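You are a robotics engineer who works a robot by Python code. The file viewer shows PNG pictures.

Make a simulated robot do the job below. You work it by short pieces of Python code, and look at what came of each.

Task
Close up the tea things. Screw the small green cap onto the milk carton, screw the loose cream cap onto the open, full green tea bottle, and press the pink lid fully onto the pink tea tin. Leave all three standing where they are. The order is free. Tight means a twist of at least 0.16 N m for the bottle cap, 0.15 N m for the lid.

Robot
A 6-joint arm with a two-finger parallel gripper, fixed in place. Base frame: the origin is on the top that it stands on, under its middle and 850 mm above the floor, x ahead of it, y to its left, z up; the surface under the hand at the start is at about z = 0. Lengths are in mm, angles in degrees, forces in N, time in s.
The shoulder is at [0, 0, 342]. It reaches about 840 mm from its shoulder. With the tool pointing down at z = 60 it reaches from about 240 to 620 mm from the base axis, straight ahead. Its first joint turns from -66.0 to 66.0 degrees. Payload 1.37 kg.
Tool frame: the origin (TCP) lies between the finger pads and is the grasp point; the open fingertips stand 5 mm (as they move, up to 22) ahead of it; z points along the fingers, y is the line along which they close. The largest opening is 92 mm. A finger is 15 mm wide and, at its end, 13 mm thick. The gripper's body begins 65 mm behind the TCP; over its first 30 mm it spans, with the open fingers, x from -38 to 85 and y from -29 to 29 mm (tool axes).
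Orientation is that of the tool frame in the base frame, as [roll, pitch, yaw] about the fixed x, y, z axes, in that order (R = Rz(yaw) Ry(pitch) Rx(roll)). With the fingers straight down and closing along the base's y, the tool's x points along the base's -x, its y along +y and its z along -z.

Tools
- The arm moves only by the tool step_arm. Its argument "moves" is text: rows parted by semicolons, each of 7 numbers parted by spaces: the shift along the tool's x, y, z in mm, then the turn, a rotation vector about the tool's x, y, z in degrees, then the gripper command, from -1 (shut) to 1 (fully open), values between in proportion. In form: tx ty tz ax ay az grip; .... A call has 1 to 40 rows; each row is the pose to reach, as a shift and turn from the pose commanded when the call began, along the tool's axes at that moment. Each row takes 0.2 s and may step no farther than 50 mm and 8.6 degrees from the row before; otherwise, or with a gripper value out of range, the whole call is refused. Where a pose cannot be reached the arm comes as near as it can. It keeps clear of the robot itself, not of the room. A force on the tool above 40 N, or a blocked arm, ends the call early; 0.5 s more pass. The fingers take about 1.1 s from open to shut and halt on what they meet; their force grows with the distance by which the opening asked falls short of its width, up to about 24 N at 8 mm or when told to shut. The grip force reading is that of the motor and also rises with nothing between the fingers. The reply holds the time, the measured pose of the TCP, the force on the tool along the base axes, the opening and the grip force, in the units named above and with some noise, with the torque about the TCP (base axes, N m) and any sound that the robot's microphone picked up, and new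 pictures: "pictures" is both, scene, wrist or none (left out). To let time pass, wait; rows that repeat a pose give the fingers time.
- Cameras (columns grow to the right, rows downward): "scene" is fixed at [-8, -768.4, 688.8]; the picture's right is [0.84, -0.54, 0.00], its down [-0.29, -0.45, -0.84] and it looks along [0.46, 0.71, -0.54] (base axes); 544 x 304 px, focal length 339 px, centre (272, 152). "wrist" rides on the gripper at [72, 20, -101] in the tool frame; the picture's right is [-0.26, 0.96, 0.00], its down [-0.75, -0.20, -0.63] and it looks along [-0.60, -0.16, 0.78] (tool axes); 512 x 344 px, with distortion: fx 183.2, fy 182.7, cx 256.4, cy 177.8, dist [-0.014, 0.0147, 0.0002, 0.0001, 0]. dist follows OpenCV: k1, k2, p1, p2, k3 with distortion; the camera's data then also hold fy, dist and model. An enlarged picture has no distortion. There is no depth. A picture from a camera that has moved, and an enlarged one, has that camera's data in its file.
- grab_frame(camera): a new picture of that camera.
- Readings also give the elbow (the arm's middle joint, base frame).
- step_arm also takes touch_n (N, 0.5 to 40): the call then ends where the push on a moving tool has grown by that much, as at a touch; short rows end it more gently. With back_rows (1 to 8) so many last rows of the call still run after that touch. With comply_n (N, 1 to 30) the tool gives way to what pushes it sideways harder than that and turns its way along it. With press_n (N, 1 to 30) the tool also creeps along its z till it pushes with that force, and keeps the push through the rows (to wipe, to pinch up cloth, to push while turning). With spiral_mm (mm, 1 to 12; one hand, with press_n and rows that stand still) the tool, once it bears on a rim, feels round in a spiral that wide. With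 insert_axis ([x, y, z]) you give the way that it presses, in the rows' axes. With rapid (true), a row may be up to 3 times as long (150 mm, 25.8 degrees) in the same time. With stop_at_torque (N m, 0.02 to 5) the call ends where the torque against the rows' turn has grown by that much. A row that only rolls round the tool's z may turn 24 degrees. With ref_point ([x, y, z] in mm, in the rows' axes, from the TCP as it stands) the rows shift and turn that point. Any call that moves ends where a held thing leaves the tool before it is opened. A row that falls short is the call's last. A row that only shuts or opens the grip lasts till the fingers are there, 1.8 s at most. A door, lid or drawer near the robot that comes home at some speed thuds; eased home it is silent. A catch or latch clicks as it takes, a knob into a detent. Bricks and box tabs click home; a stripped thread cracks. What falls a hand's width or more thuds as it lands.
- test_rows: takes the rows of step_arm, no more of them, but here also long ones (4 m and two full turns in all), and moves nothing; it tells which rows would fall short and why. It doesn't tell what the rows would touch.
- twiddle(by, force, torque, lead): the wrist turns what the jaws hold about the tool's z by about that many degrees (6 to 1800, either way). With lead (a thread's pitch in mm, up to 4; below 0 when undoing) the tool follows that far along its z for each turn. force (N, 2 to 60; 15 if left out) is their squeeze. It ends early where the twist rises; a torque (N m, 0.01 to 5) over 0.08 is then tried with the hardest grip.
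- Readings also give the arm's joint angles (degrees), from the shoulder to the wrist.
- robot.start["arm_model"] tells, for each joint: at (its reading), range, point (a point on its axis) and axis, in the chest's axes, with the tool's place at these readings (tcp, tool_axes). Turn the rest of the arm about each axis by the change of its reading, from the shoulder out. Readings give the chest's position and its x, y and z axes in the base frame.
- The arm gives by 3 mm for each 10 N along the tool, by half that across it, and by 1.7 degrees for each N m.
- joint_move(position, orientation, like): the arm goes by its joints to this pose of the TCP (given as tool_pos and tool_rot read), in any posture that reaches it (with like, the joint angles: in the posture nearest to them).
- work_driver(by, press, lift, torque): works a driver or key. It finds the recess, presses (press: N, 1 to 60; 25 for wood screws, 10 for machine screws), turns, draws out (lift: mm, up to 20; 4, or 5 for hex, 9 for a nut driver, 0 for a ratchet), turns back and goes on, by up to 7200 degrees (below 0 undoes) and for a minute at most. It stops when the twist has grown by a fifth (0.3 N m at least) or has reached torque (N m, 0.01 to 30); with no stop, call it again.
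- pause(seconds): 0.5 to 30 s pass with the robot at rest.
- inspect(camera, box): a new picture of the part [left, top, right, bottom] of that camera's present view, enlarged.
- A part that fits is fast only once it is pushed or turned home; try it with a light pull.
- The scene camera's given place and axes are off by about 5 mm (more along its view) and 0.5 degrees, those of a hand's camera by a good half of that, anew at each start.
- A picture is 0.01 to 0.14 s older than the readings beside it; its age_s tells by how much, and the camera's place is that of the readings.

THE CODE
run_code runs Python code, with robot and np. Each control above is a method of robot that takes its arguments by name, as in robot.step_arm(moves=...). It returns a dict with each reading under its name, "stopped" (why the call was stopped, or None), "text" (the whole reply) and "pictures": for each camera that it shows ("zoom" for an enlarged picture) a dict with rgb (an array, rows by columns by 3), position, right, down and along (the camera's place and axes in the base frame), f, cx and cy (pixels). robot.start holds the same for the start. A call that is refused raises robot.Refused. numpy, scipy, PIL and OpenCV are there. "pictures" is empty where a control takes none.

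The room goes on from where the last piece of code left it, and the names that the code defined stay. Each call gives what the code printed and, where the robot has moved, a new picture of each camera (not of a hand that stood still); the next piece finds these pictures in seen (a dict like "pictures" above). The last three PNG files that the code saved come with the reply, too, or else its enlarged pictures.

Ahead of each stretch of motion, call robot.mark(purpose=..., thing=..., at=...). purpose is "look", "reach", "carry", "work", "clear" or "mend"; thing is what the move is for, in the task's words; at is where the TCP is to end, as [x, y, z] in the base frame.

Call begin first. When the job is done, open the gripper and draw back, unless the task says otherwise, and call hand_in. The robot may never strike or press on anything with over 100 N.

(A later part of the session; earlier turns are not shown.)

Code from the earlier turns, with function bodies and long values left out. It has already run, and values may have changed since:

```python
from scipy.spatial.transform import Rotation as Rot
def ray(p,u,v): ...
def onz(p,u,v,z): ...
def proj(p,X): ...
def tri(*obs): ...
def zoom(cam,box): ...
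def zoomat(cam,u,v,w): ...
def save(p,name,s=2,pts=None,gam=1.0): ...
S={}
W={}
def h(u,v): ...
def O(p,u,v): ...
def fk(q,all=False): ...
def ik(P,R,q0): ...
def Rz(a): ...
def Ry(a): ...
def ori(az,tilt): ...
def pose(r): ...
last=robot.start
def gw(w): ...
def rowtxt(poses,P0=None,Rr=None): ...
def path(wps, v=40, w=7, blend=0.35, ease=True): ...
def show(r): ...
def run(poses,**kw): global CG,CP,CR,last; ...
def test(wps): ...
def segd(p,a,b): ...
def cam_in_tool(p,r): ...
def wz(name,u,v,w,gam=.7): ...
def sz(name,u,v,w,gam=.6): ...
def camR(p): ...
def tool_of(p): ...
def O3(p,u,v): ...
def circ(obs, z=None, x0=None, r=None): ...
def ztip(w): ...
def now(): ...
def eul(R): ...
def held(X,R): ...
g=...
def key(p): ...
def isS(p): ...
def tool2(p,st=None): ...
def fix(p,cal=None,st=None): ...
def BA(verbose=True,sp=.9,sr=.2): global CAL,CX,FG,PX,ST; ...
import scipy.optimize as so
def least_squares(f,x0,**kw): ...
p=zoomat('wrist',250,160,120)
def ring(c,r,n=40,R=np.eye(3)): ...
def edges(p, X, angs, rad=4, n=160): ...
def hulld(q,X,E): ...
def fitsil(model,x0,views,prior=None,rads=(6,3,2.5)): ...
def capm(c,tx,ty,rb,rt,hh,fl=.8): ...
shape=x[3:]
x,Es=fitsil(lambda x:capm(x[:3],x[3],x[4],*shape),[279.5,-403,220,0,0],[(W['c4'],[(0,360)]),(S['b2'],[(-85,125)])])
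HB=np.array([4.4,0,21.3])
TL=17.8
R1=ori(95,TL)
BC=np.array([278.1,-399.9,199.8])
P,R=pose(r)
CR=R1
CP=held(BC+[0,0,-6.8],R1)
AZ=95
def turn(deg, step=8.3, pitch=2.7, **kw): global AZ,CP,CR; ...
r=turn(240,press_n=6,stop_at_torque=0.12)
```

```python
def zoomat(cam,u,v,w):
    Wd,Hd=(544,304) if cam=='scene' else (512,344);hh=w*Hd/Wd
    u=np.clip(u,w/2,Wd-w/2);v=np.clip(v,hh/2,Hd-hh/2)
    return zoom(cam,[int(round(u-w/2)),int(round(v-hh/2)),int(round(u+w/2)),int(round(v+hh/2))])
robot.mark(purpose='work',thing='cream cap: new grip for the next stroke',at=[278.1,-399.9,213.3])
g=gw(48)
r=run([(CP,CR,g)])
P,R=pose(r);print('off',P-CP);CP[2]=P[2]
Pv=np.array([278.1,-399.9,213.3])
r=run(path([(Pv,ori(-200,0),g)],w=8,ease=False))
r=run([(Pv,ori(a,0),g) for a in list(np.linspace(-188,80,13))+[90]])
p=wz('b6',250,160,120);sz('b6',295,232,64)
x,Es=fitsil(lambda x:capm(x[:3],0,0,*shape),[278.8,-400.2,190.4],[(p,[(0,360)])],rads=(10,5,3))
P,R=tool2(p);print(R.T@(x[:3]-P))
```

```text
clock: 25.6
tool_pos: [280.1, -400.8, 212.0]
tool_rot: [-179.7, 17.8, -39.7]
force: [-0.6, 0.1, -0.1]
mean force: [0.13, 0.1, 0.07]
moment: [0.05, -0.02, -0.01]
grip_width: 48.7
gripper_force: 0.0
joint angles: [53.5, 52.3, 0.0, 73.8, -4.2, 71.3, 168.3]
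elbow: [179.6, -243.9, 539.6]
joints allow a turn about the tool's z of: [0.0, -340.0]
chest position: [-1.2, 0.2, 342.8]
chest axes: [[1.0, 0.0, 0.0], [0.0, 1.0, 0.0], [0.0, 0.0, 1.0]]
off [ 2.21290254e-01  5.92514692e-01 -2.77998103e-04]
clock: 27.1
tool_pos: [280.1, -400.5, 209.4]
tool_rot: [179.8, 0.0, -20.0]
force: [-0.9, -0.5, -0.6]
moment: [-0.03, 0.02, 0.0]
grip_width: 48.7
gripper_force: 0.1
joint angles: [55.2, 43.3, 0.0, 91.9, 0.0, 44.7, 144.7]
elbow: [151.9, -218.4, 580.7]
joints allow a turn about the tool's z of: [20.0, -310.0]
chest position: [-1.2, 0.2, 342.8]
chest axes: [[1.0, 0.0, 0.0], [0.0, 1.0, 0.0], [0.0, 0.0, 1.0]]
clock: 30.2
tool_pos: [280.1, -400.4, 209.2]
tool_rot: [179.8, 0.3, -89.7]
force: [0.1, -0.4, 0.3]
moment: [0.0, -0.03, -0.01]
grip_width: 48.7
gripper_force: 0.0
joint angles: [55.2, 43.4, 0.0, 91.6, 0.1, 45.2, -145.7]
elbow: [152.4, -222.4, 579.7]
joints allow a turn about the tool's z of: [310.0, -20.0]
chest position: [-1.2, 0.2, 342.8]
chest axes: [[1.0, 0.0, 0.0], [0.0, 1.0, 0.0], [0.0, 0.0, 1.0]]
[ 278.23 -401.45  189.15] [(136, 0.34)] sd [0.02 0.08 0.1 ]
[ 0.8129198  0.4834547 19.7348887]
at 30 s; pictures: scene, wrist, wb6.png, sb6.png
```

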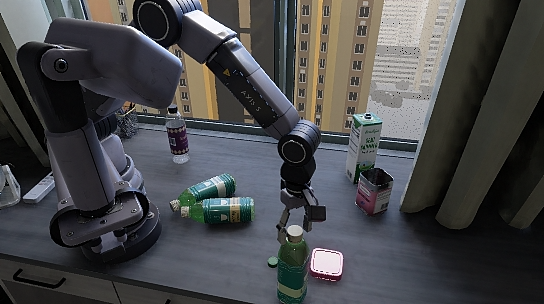

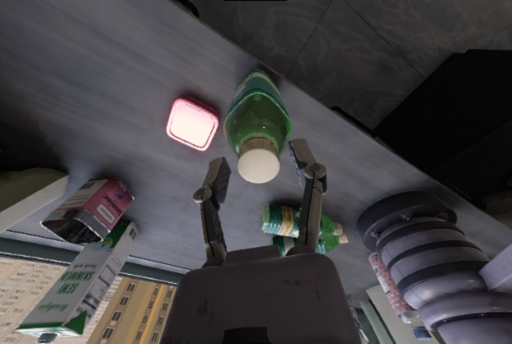

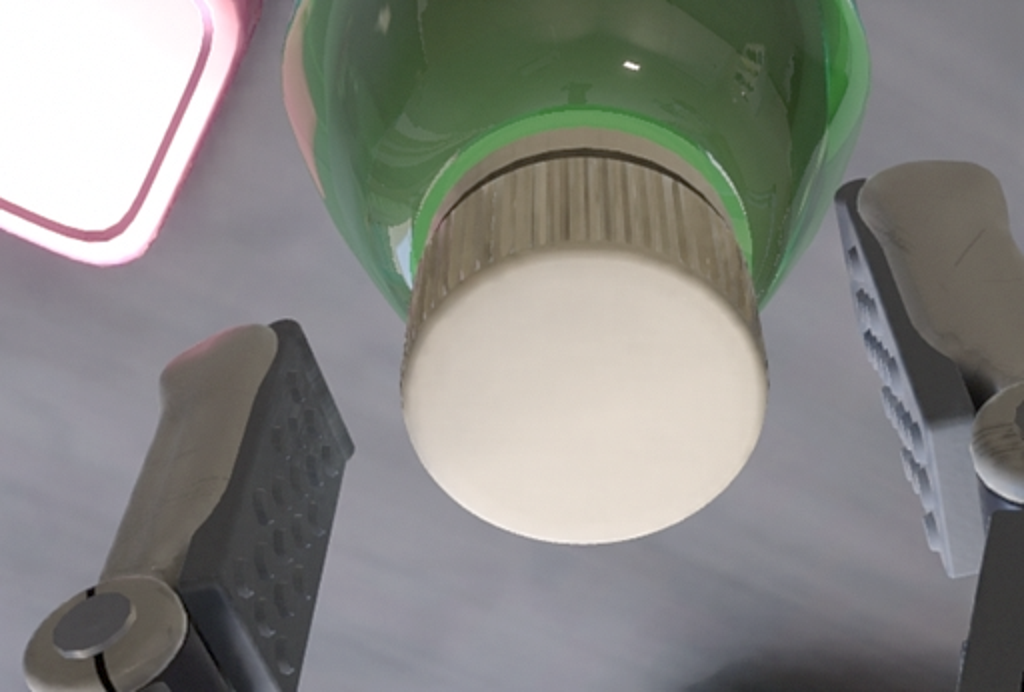

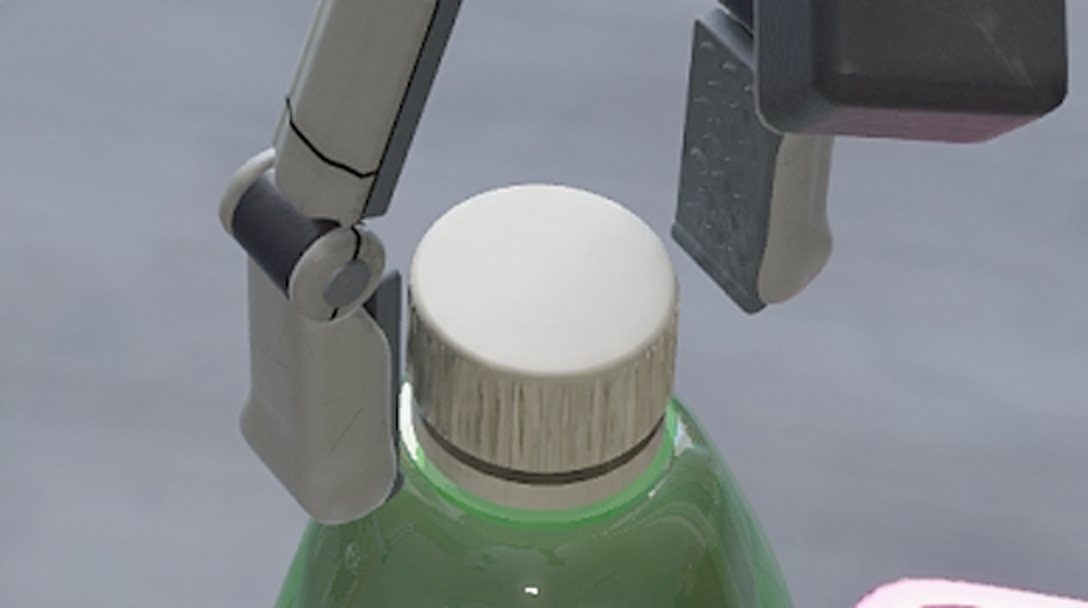

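```python
wz('lid3',193,122,110);wz('tin3',88,210,130);wz('carton3',62,305,120)
CP=np.array([279.6,-400.4,209.2]);Pv=CP+CR@[.6,.6,-3.4]
r=run([(Pv,CR,gw(42))]);r=run([(Pv,CR,-1)])
HB=np.array([0,0,23.1]);AZ=90
robot.mark(purpose='work',thing='screw the cream cap tight on the green tea bottle',at=(Pv-[0,0,1.5]).round(1).tolist())
r=turn(230,step=6,pitch=3,press_n=14,stop_at_torque=0.2)
wz('b7',250,160,120);sz('b7',295,232,64);sz('b7w',295,262,150)
```

```text
clock: 30.9
tool_pos: [278.0, -401.3, 214.3]
tool_rot: [-180.0, 0.1, -89.8]
force: [0.1, 0.8, 1.2]
moment: [-0.02, 0.0, -0.03]
grip_width: 42.3
gripper_force: 0.1
joint angles: [55.4, 43.0, 0.0, 91.6, 0.2, 45.4, -145.7]
elbow: [151.6, -218.5, 581.3]
joints allow a turn about the tool's z of: [310.0, -20.0]
chest position: [-1.2, 0.2, 342.8]
chest axes: [[1.0, 0.0, 0.0], [0.0, 1.0, 0.0], [0.0, 0.0, 1.0]]
clock: 31.9
tool_pos: [278.1, -401.3, 214.4]
tool_rot: [-179.6, 0.1, -89.8]
force: [0.1, -0.4, 0.8]
mean force: [0.13, 0.01, 0.22]
moment: [0.02, -0.07, 0.01]
grip_width: 29.8
gripper_force: 24.0
joint angles: [55.4, 43.0, 0.0, 91.7, 0.4, 45.3, -145.9]
elbow: [154.0, -219.7, 584.4]
joints allow a turn about the tool's z of: [310.0, -20.0]
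chest position: [-1.2, 0.2, 342.8]
chest axes: [[1.0, 0.0, 0.0], [0.0, 1.0, 0.0], [0.0, 0.0, 1.0]]
clock: 42.3
tool_pos: [278.9, -401.3, 211.0]
tool_rot: [-179.9, -0.3, 40.6]
force: [-1.1, 1.5, 13.9]
moment: [0.12, 0.05, 0.11]
grip_width: 29.8
gripper_force: 23.6
joint angles: [55.3, 43.3, 0.0, 91.5, 0.2, 45.5, 84.0]
elbow: [152.3, -219.0, 581.4]
joints allow a turn about the tool's z of: [80.0, -250.0]
chest position: [-1.2, 0.2, 342.8]
chest axes: [[1.0, 0.0, 0.0001], [0.0, 1.0, -0.0001], [-0.0001, 0.0001, 1.0]]
turned 230 az -140 cap bottom [ 279.  -401.2  187.9]
at 42 s; pictures: scene, wrist, wb7.png, sb7.png, sb7w.png
```

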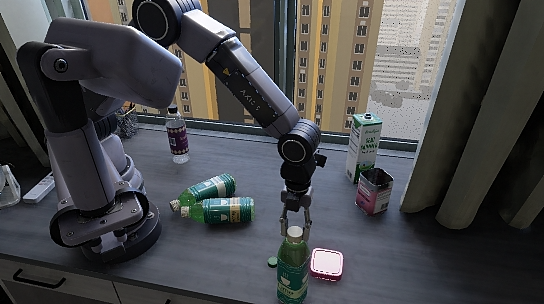

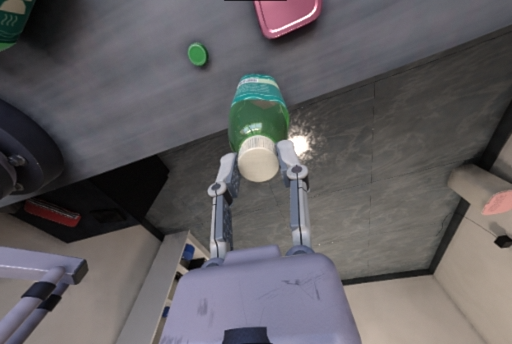

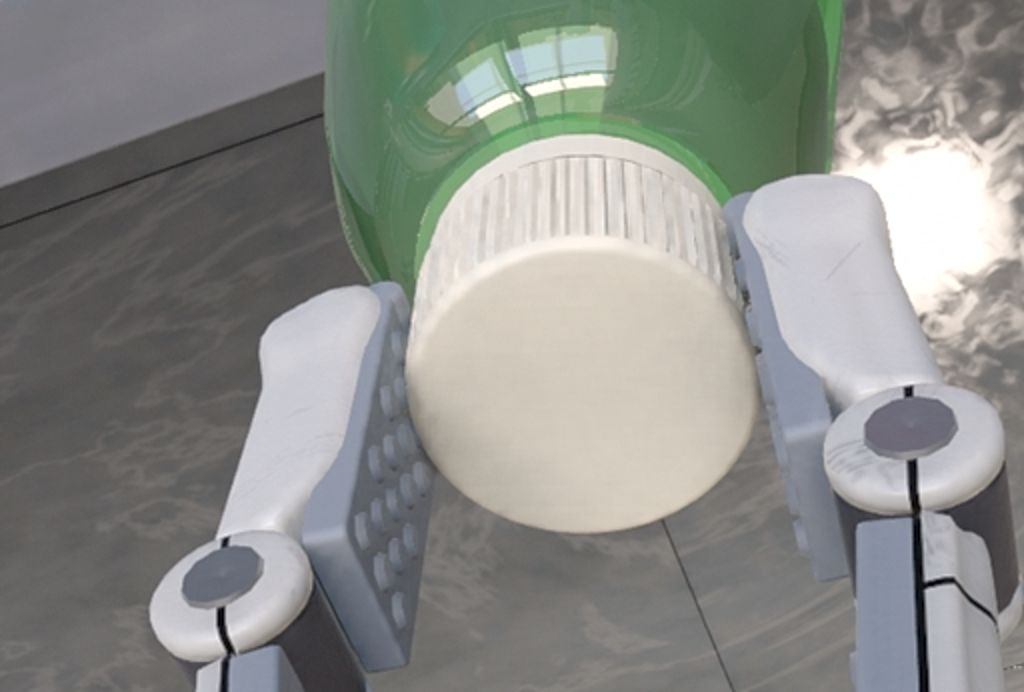

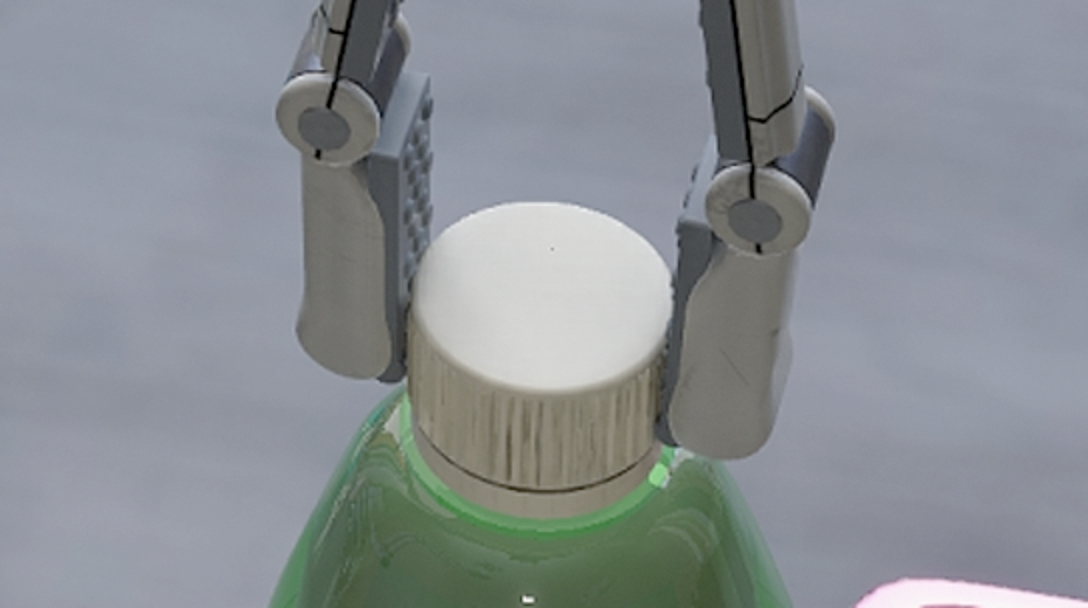

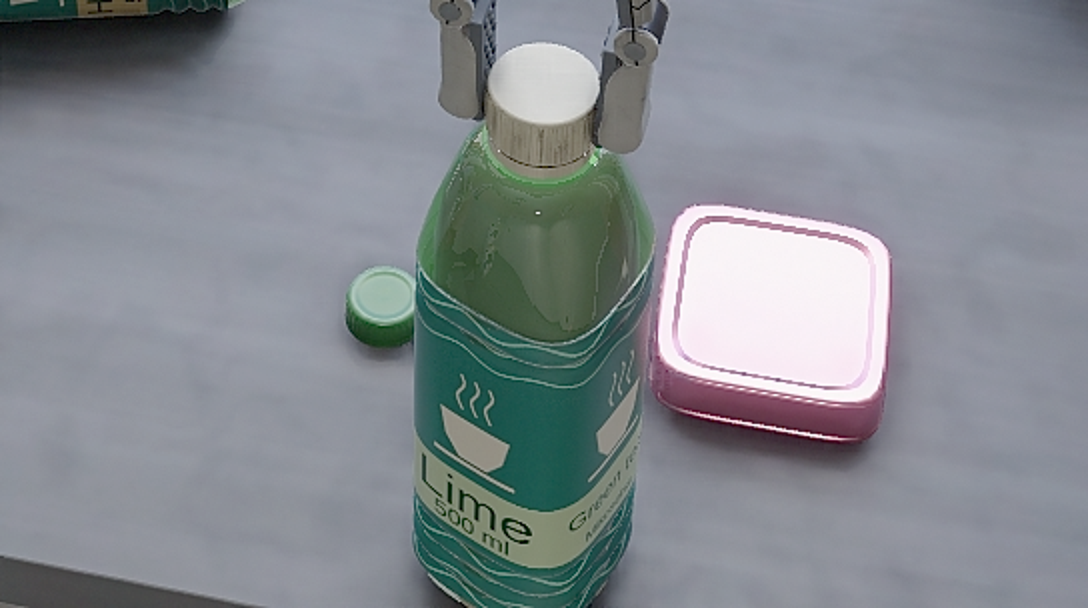

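```python
wz('g3',197,55,60)
robot.mark(purpose='work',thing='tighten the cream cap, pressing the bottle onto the counter',at=CP.round(1).tolist())
c=CP.copy();Rs=CR.copy()
an=[0,0,0,0,0,0]+list(np.arange(2,21,2.))
r=run([(c,Rz(-a)@Rs,-1) for a in an],press_n=30,stop_at_torque=0.2)
wz('b8',250,160,120);sz('b8',295,232,64);sz('b8w',295,262,150)
```

```text
clock: 47.5
tool_pos: [279.6, -402.9, 210.2]
tool_rot: [179.4, -0.1, 23.2]
force: [-0.2, 0.5, 2.5]
moment: [0.0, 0.02, 0.02]
grip_width: 29.8
gripper_force: 23.9
joint angles: [55.3, 43.3, 0.0, 91.6, 0.0, 44.5, 101.4]
elbow: [150.0, -223.0, 582.7]
joints allow a turn about the tool's z of: [70.0, -270.0]
chest position: [-1.2, 0.2, 342.8]
chest axes: [[1.0, 0.0, 0.0], [0.0, 1.0, 0.0], [0.0, 0.0, 1.0]]
stopped in row 16: the torque grew by the amount asked; the commanded pose is now the measured one
at 47 s; pictures: scene, wrist, wb8.png, sb8.png, sb8w.png
```

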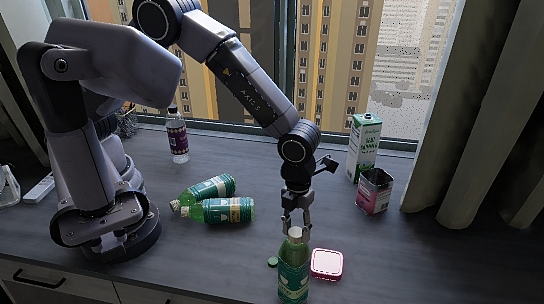

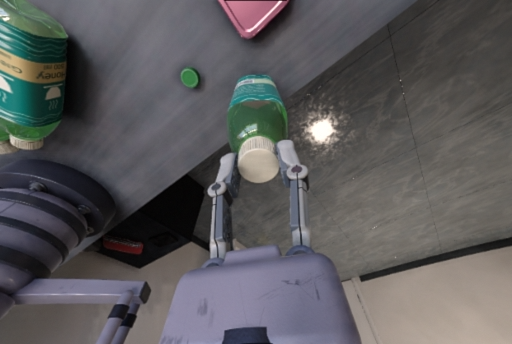

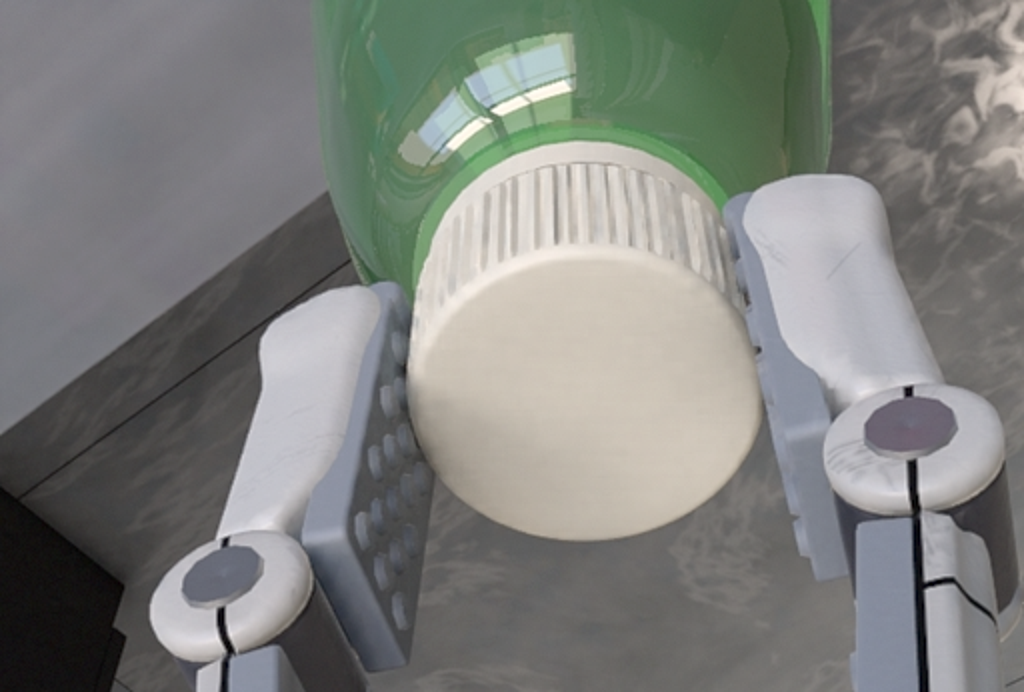

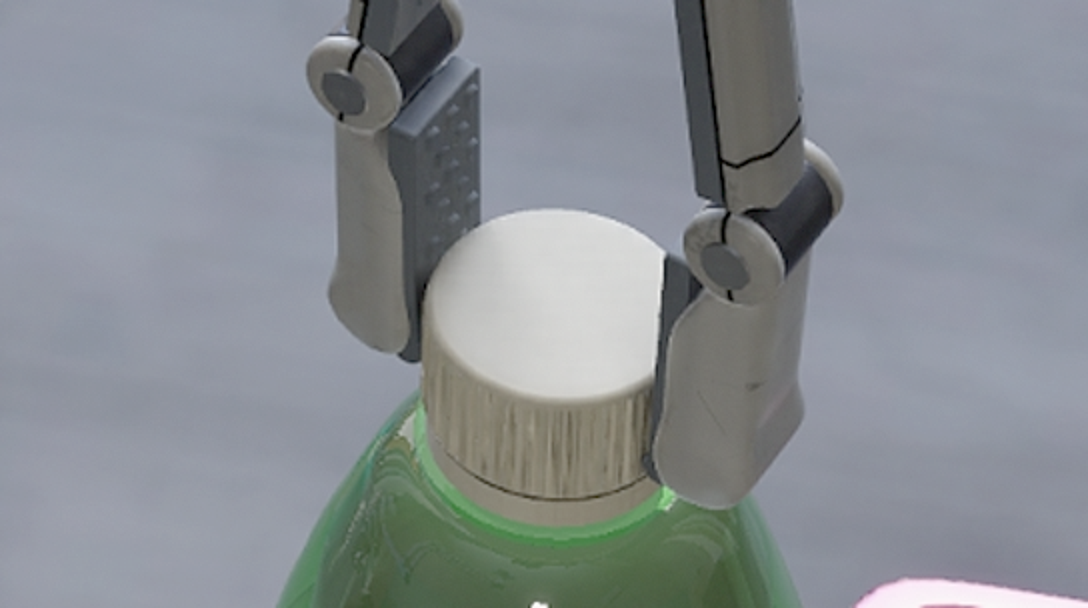

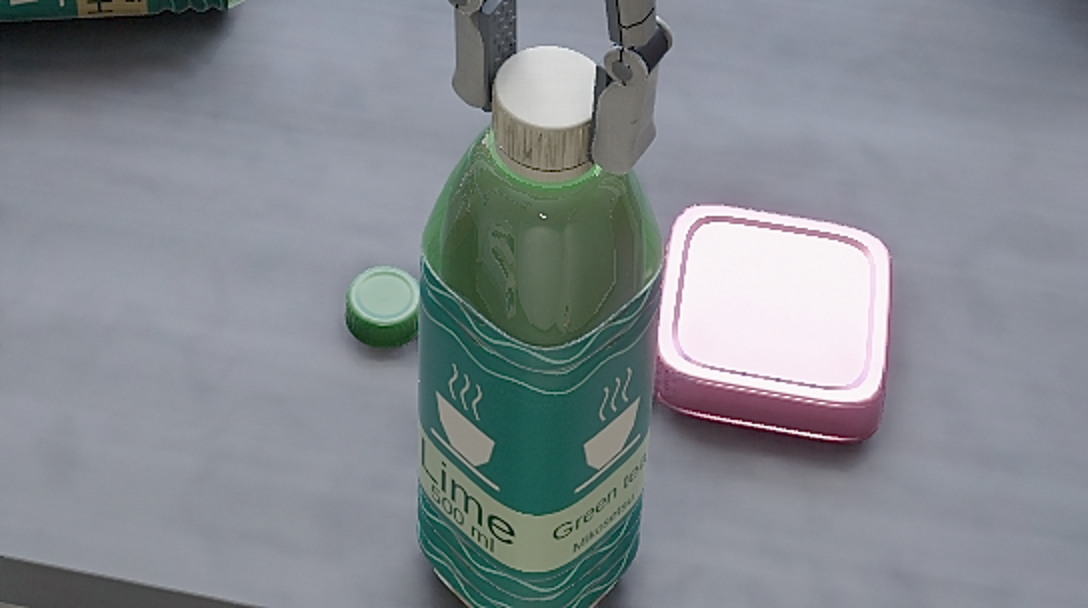

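```python
CP,CR=pose(last);CR=Rot.from_euler('xyz',[179.55,0,23.2],degrees=True).as_matrix()
robot.mark(purpose='mend',thing='turn the green tea bottle back to how it stood',at=(CP+[0,0,1]).round(1).tolist())
c=CP+[0,0,1.0];Rs=CR.copy()
Rb=Rz(114)@Rot.from_euler('xyz',[180,0,23.2],degrees=True).as_matrix()
ps=path([(c,Rb,-1)],w=8.3);ps=[(c,R,g) for P,R,g in ps]
r=run(ps)
wz('b9',257,110,120);sz('b9w',295,262,150)
```

```text
clock: 51.4
tool_pos: [279.7, -402.6, 210.2]
tool_rot: [179.8, 0.1, 137.5]
force: [0.7, -0.6, -0.3]
moment: [0.02, 0.0, 0.03]
grip_width: 29.8
gripper_force: 24.1
joint angles: [55.3, 43.5, 0.0, 91.2, 0.3, 45.2, -13.1]
elbow: [152.7, -219.4, 581.3]
joints allow a turn about the tool's z of: [180.0, -160.0]
chest position: [-1.2, 0.2, 342.8]
chest axes: [[1.0, 0.0, 0.0], [0.0, 1.0, 0.0], [0.0, 0.0, 1.0]]
at 51 s; pictures: scene, wrist, wb9.png, sb9w.png
```

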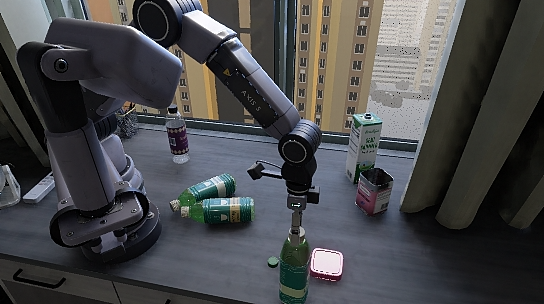

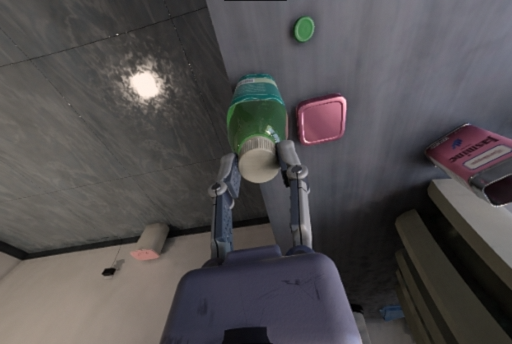

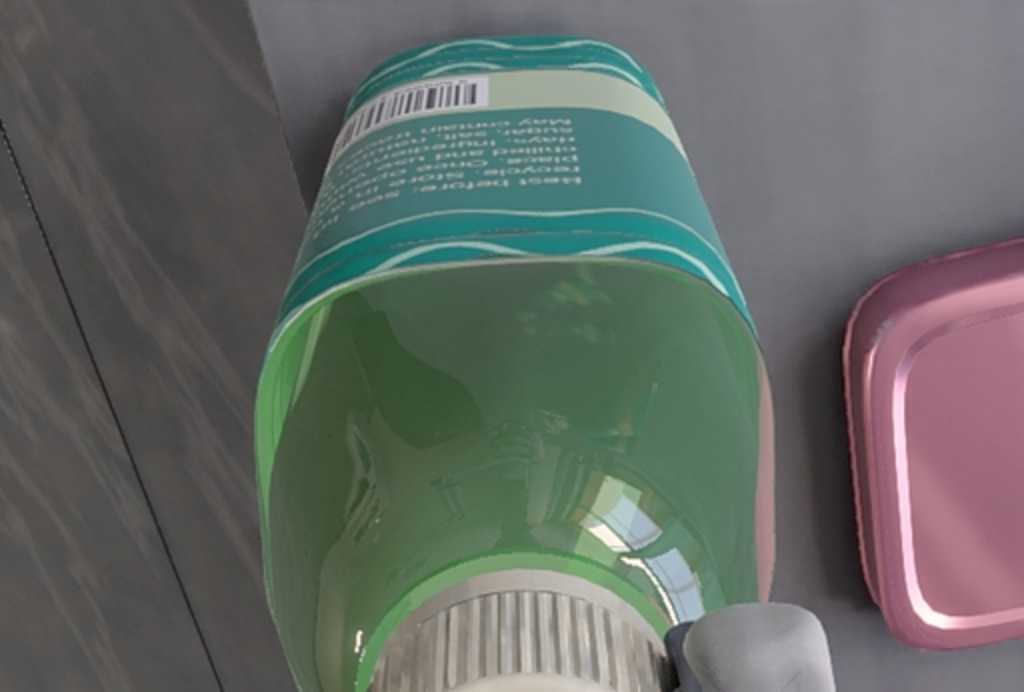

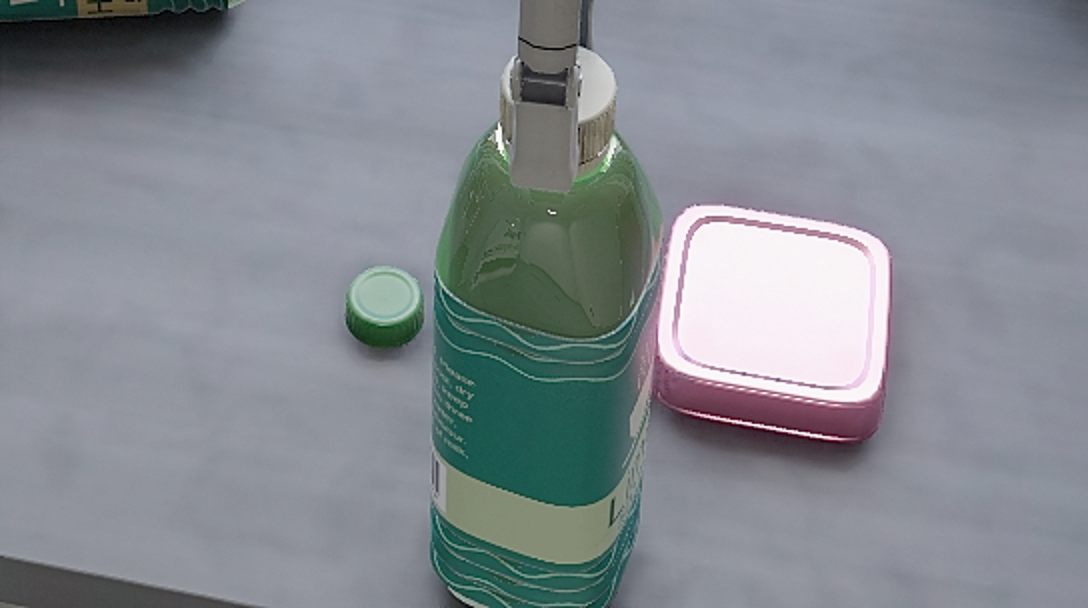

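```python
wz('lid4',322,120,110);wz('g4',304,30,60);wz('tin4',465,165,130);sz('g4',273,263,50)
robot.mark(purpose='work',thing='tighten the cream cap, pressing the bottle onto the counter',at=CP.round(1).tolist())
c=CP.copy();Rs=CR.copy()
an=[0,0,0,0]+list(np.arange(1.5,9.1,1.5))
r=run([(c,Rz(-a)@Rs,-1) for a in an],press_n=30,stop_at_torque=0.3)
wz('b10',257,110,120);sz('b10w',295,262,150)
```

```text
clock: 54.2
tool_pos: [282.8, -404.7, 210.1]
tool_rot: [179.9, 1.2, 129.0]
force: [2.3, 4.2, 31.1]
moment: [0.03, -0.18, 0.2]
grip_width: 29.8
gripper_force: 23.7
joint angles: [55.2, 43.5, 0.0, 91.3, 0.2, 44.0, -4.3]
elbow: [155.0, -221.6, 581.0]
joints allow a turn about the tool's z of: [170.0, -170.0]
chest position: [-1.3, 0.3, 342.8]
chest axes: [[1.0, 0.0, 0.0002], [0.0, 1.0, -0.0003], [-0.0002, 0.0003, 1.0]]
at 54 s; pictures: scene, wrist, sg4.png, wb10.png, sb10w.png
```

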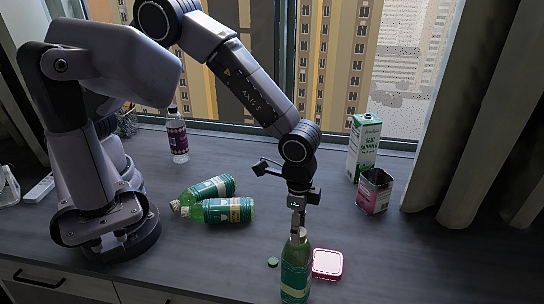

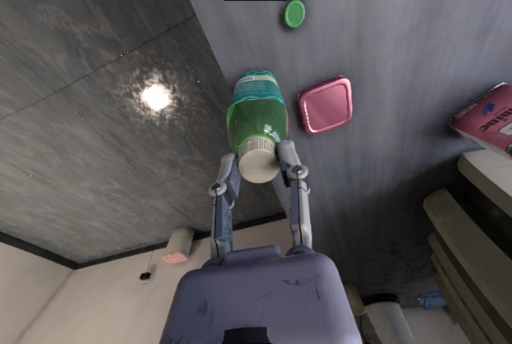

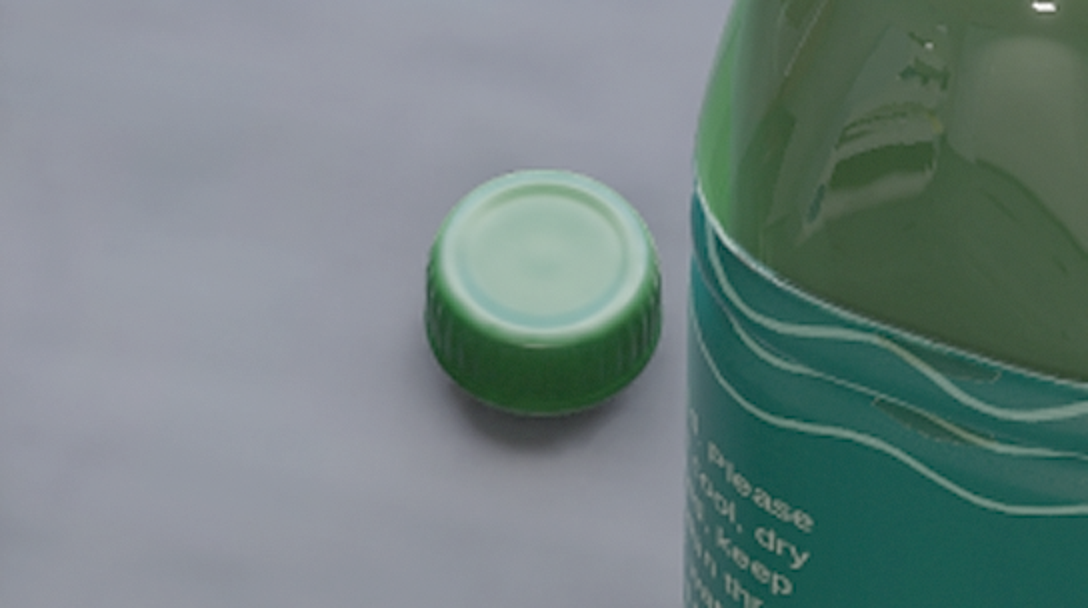

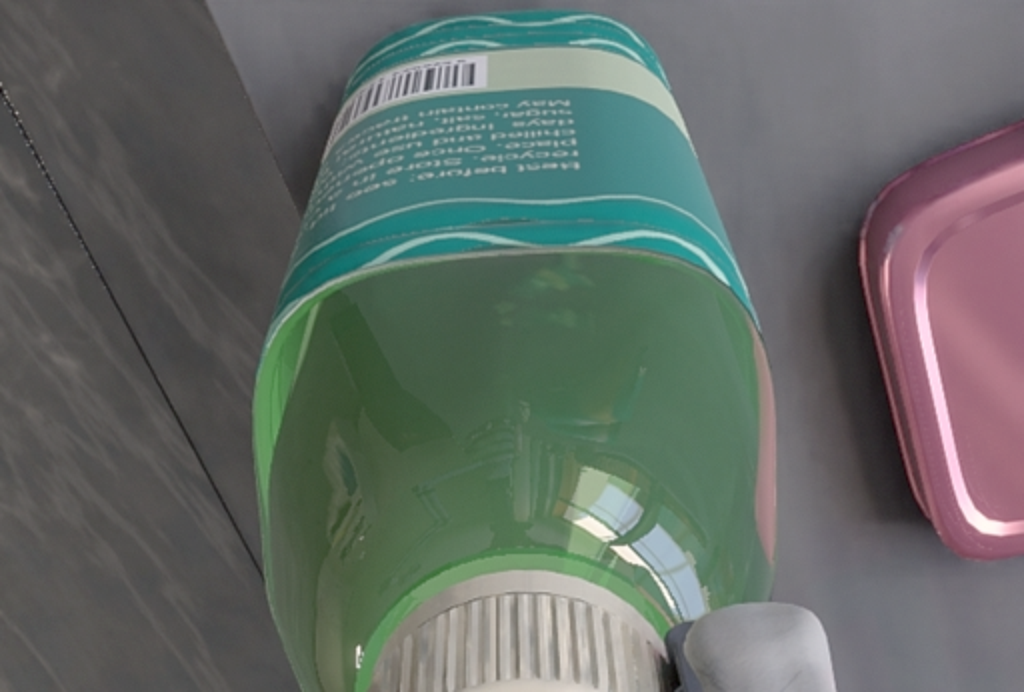

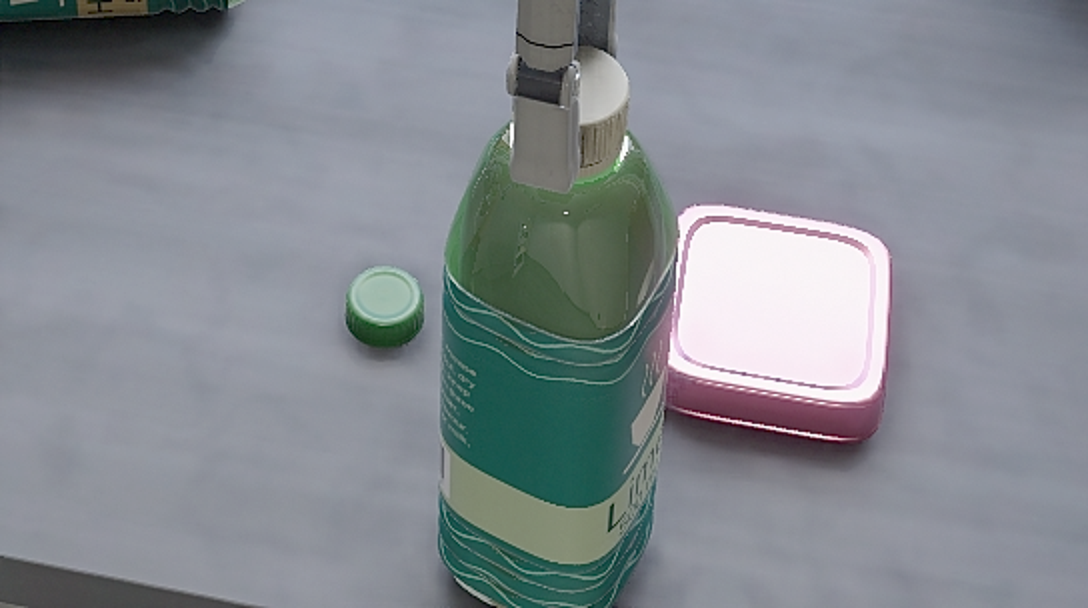

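```python
CR=Rz(-9)@Rs;CP=c-[0,0,9.5]
robot.mark(purpose='clear',thing='cream cap on the green tea bottle',at=[280,-402,250])
r=run([(c-[0,0,6],CR,-1),(c-[0,0,2.5],CR,-1),(c-[0,0,.5],CR,-1),(c-[0,0,.5],CR,gw(48)),(c-[0,0,.5],CR,gw(48)),(c+[0,0,1],CR,gw(48))])
print(CP,eul(CR))
```

```text
clock: 56.8
tool_pos: [279.1, -403.3, 205.9]
tool_rot: [180.0, 0.4, 128.5]
force: [0.0, -0.7, -0.3]
moment: [0.0, 0.03, -0.01]
grip_width: 48.5
gripper_force: 0.1
joint angles: [55.3, 44.0, 0.0, 91.5, 0.0, 44.1, -3.7]
elbow: [151.8, -224.8, 579.0]
joints allow a turn about the tool's z of: [170.0, -170.0]
chest position: [-1.2, 0.2, 342.8]
chest axes: [[1.0, 0.0, 0.0], [0.0, 1.0, 0.0], [0.0, 0.0, 1.0]]
[ 279.6 -402.9  212.2] [180.    0.  128.2]
at 57 s; pictures: scene, wrist
```

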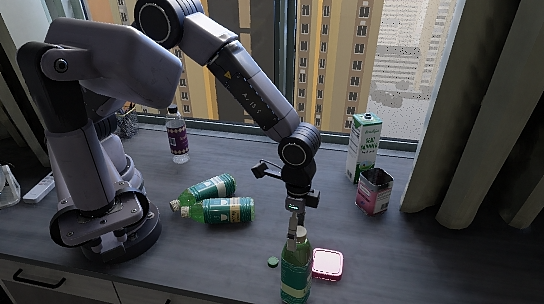

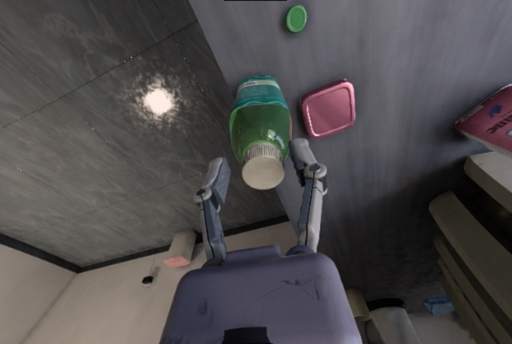

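```python
for k in('tin3','tin4','lid4'): save(W[k],'w'+k+'.png',gam=.7)
```

```text
at 57 s; pictures: wtin3.png, wtin4.png, wlid4.png
```

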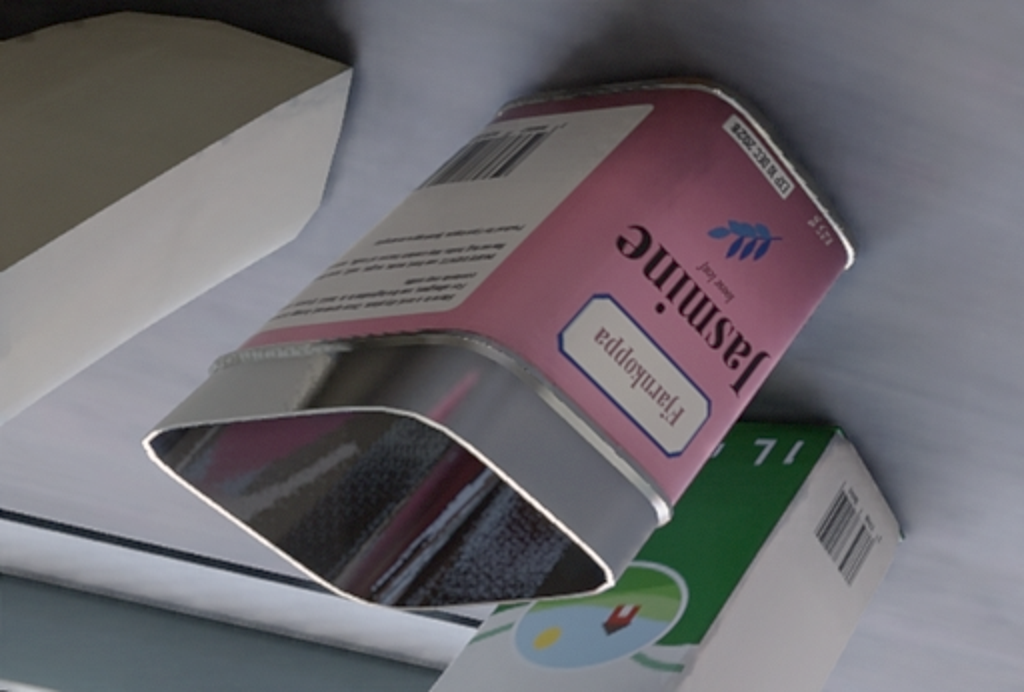

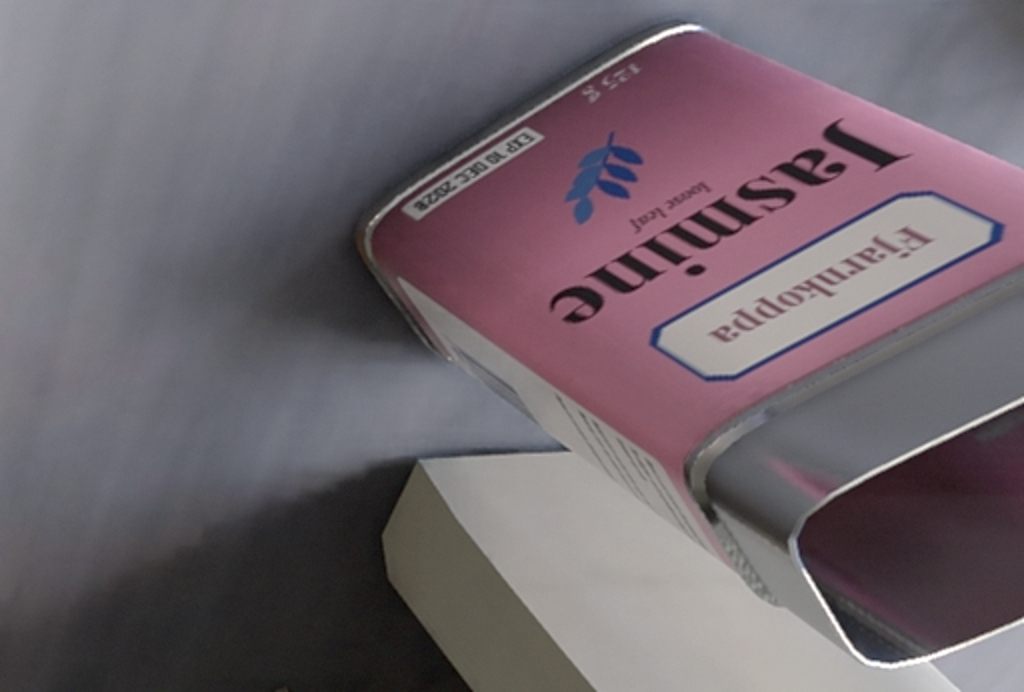

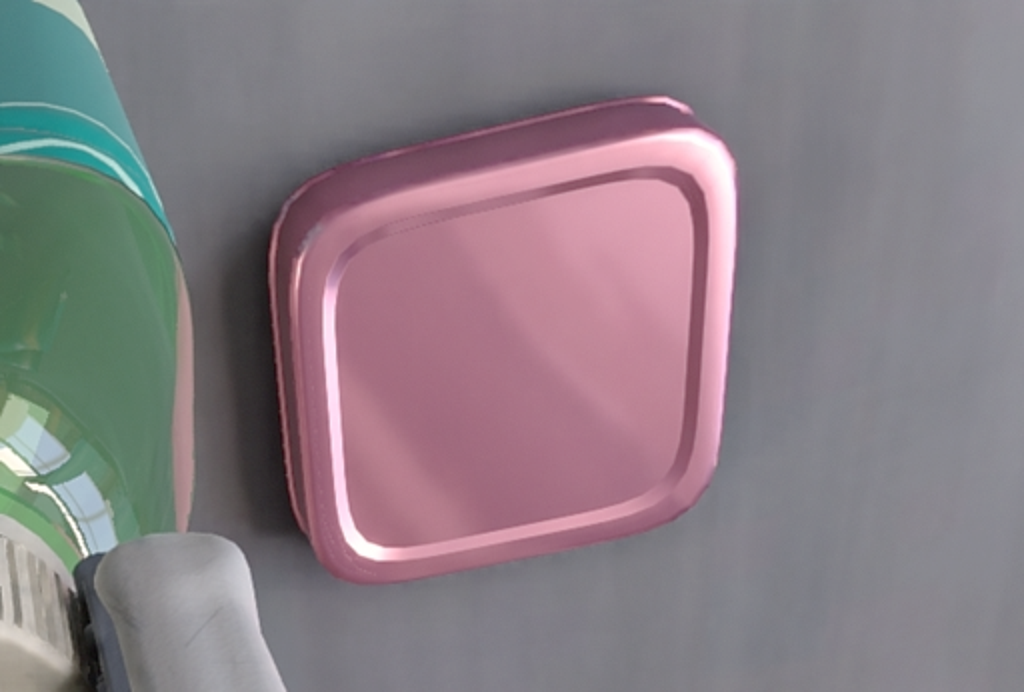

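```python
CP=np.array([279.0,-403.0,205.9])
def rsq(c,yaw,a,b,rc,R=np.eye(3),n=4):
    pts=[]
    for k,(sx,sy) in enumerate([(1,1),(-1,1),(-1,-1),(1,-1)]):
        for t in np.radians(np.linspace(0,90,n+1)+90*k): pts.append([sx*(a-rc)+rc*np.cos(t),sy*(b-rc)+rc*np.sin(t),0])
    return np.array(c)+np.array(pts)@(R@Rz(yaw)).T
rim=[(S['tin'],[(379,118),(395,95),(470,71),(555,49),(595,51),(670,104),(745,160),(760,185),(745,203),(660,234),(590,257),(550,259),(520,247),(450,192),(390,138)]),
     (W['tin1'],[(87,476),(110,463),(230,448),(380,439),(450,449),(570,519),(680,582),(699,607),(670,621),(560,628),(440,637),(360,622),(230,559),(105,500)]),
     (W['tin3'],[(142,440),(165,427),(270,415),(380,407),(430,417),(520,488),(600,556),(614,583),(590,595),(490,604),(400,609),(345,597),(250,532),(160,466)]),
     (W['tin4'],[(1000,409),(830,497),(800,521),(789,548),(820,608),(852,653),(885,668),(1000,631)])]
def fitpts(model,x0,obs,prior=None):
    qs=[(fix(p),np.array([h(*uv) for uv in L])) for p,L in obs]
    f=lambda x:np.concatenate([hulld(q,model(x),E) for q,E in qs]+([prior(x)] if prior else []))
    x0=np.array(x0,float);s=so.least_squares(lambda d:f(x0+d),0*x0);x=x0+s.x
    print(x.round(2),[round(float(np.abs(hulld(q,model(x),E)).mean()),2) for q,E in qs]);return x
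tinm=lambda x:rsq(x[:3],x[3],x[4],x[5],x[6])
xt=fitpts(tinm,[650,-287,112,-5,37,37,12],rim)
xt=fitpts(tinm,xt,rim[:2])
def lidm(c,yaw,a,b,rc,hh,tx=0,ty=0):
    R=Rot.from_rotvec([tx,ty,0],degrees=True).as_matrix();c=np.array(c)
    return np.concatenate([rsq(c+R[:,2]*z,yaw,a+d,b+d,rc+d,R) for z,d in[(0,0),(.7,.5),(hh-2,0),(hh-.6,-.6),(hh,-2)]])
for vs in (['lid4'],['lid1'],['lid3'],['lid1','lid3','lid4']):
    xl,Es=fitsil(lambda x:lidm([x[0],x[1],0],*x[2:]),[394.3,-380.5,-42,38,38,13,18],[(S['lid'],[(0,360)])]+[(W[k],[(0,360)]) for k in vs],rads=(12,8,4,3))
save(W['lid4'],'e1.png',pts=Es[3]);save(S['lid'],'e2.png',pts=Es[0],gam=.6)
xg,Es=fitsil(lambda x:capm([x[0],x[1],0],0,0,*x[2:],fl=1.5),[289.5,-303.5,14.3,14,11],[(S['g4'],[(0,360)])]+[(W[k],[(0,360)]) for k in('g1','g2','g3','g4')],rads=(12,8,6))
for k in('g1','g2','g3','g4'): fitsil(lambda x:capm([x[0],x[1],0],0,0,*x[2:],fl=1.5),xg,[(W[k],[(0,360)])],rads=(10,5,3))
xg,Es=fitsil(lambda x:capm([x[0],x[1],0],0,0,*x[2:],fl=1.5),xg,[(S['g4'],[(0,360)])],rads=(10,5,3))
print('curtain',onz(fix(W['tin3']),*h(353,68),0),onz(fix(W['tin3']),*h(322,205),0),onz(fix(W['tin3']),*h(295,240),0),onz(fix(W['tin4']),*h(420,460),0),onz(fix(S['tin']),*h(817,543),0))
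```

```text
[ 648.81 -286.99  112.3    -6.88   36.77   36.72   13.44] [0.66, 1.16, 1.57, 2.65]
[ 649.44 -287.1   112.28   -7.17   36.85   36.5    13.76] [0.47, 0.79]
[ 394.99 -381.43  -44.93   37.84   39.48   16.85   10.99] [(103, 1.42), (141, 0.24)] sd [0.06 0.03 0.1  0.05 0.05 0.18 0.17]
[ 397.11 -380.    -44.91   37.52   39.66   13.08   13.16] [(150, 0.54), (154, 0.3)] sd [0.12 0.11 0.08 0.04 0.16 0.16 0.41]
[ 396.14 -380.82  -45.02   37.36   38.4    13.77   16.35] [(150, 0.47), (150, 0.44)] sd [0.09 0.07 0.08 0.04 0.11 0.16 0.27]
[ 396.35 -380.84  -44.89   37.88   38.47   13.28    9.9 ] [(126, 0.83), (140, 0.4), (111, 0.46), (130, 1.47)] sd [0.03 0.03 0.07 0.03 0.04 0.15 0.11]
[ 289.49 -303.71   12.88   12.34   11.2 ] [(143, 0.8), (134, 2.75), (145, 2.41), (151, 0.7), (87, 3.09)] sd [0.01 0.02 0.01 0.03 0.09]
[ 291.48 -303.42   13.6    13.49    5.85] [(143, 0.43)] sd [0.03 0.03 0.03 0.04 0.11]
[ 290.05 -302.35   13.34   12.97   10.46] [(158, 0.34)] sd [0.03 0.05 0.04 0.04 0.11]
[ 289.08 -303.45   13.32   11.94   11.34] [(142, 0.19)] sd [0.03 0.04 0.04 0.05 0.24]
[ 288.84 -304.24   12.96   11.45   13.58] [(116, 0.81)] sd [0.04 0.03 0.02 0.12 0.6 ]
[ 290.35 -303.47   13.62   11.5    11.8 ] [(154, 0.29)] sd [0.04 0.05 0.04 0.06 0.12]
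curtain [ 705.91120545 -345.51809908    0.        ] [ 759.20710218 -306.98096951    0.        ] [ 779.763553   -297.58764098    0.        ] [ 702.0912281  -348.75023957    0.        ] [ 703.792501   -346.98548216    0.        ]
at 57 s; pictures: e1.png, e2.png
```

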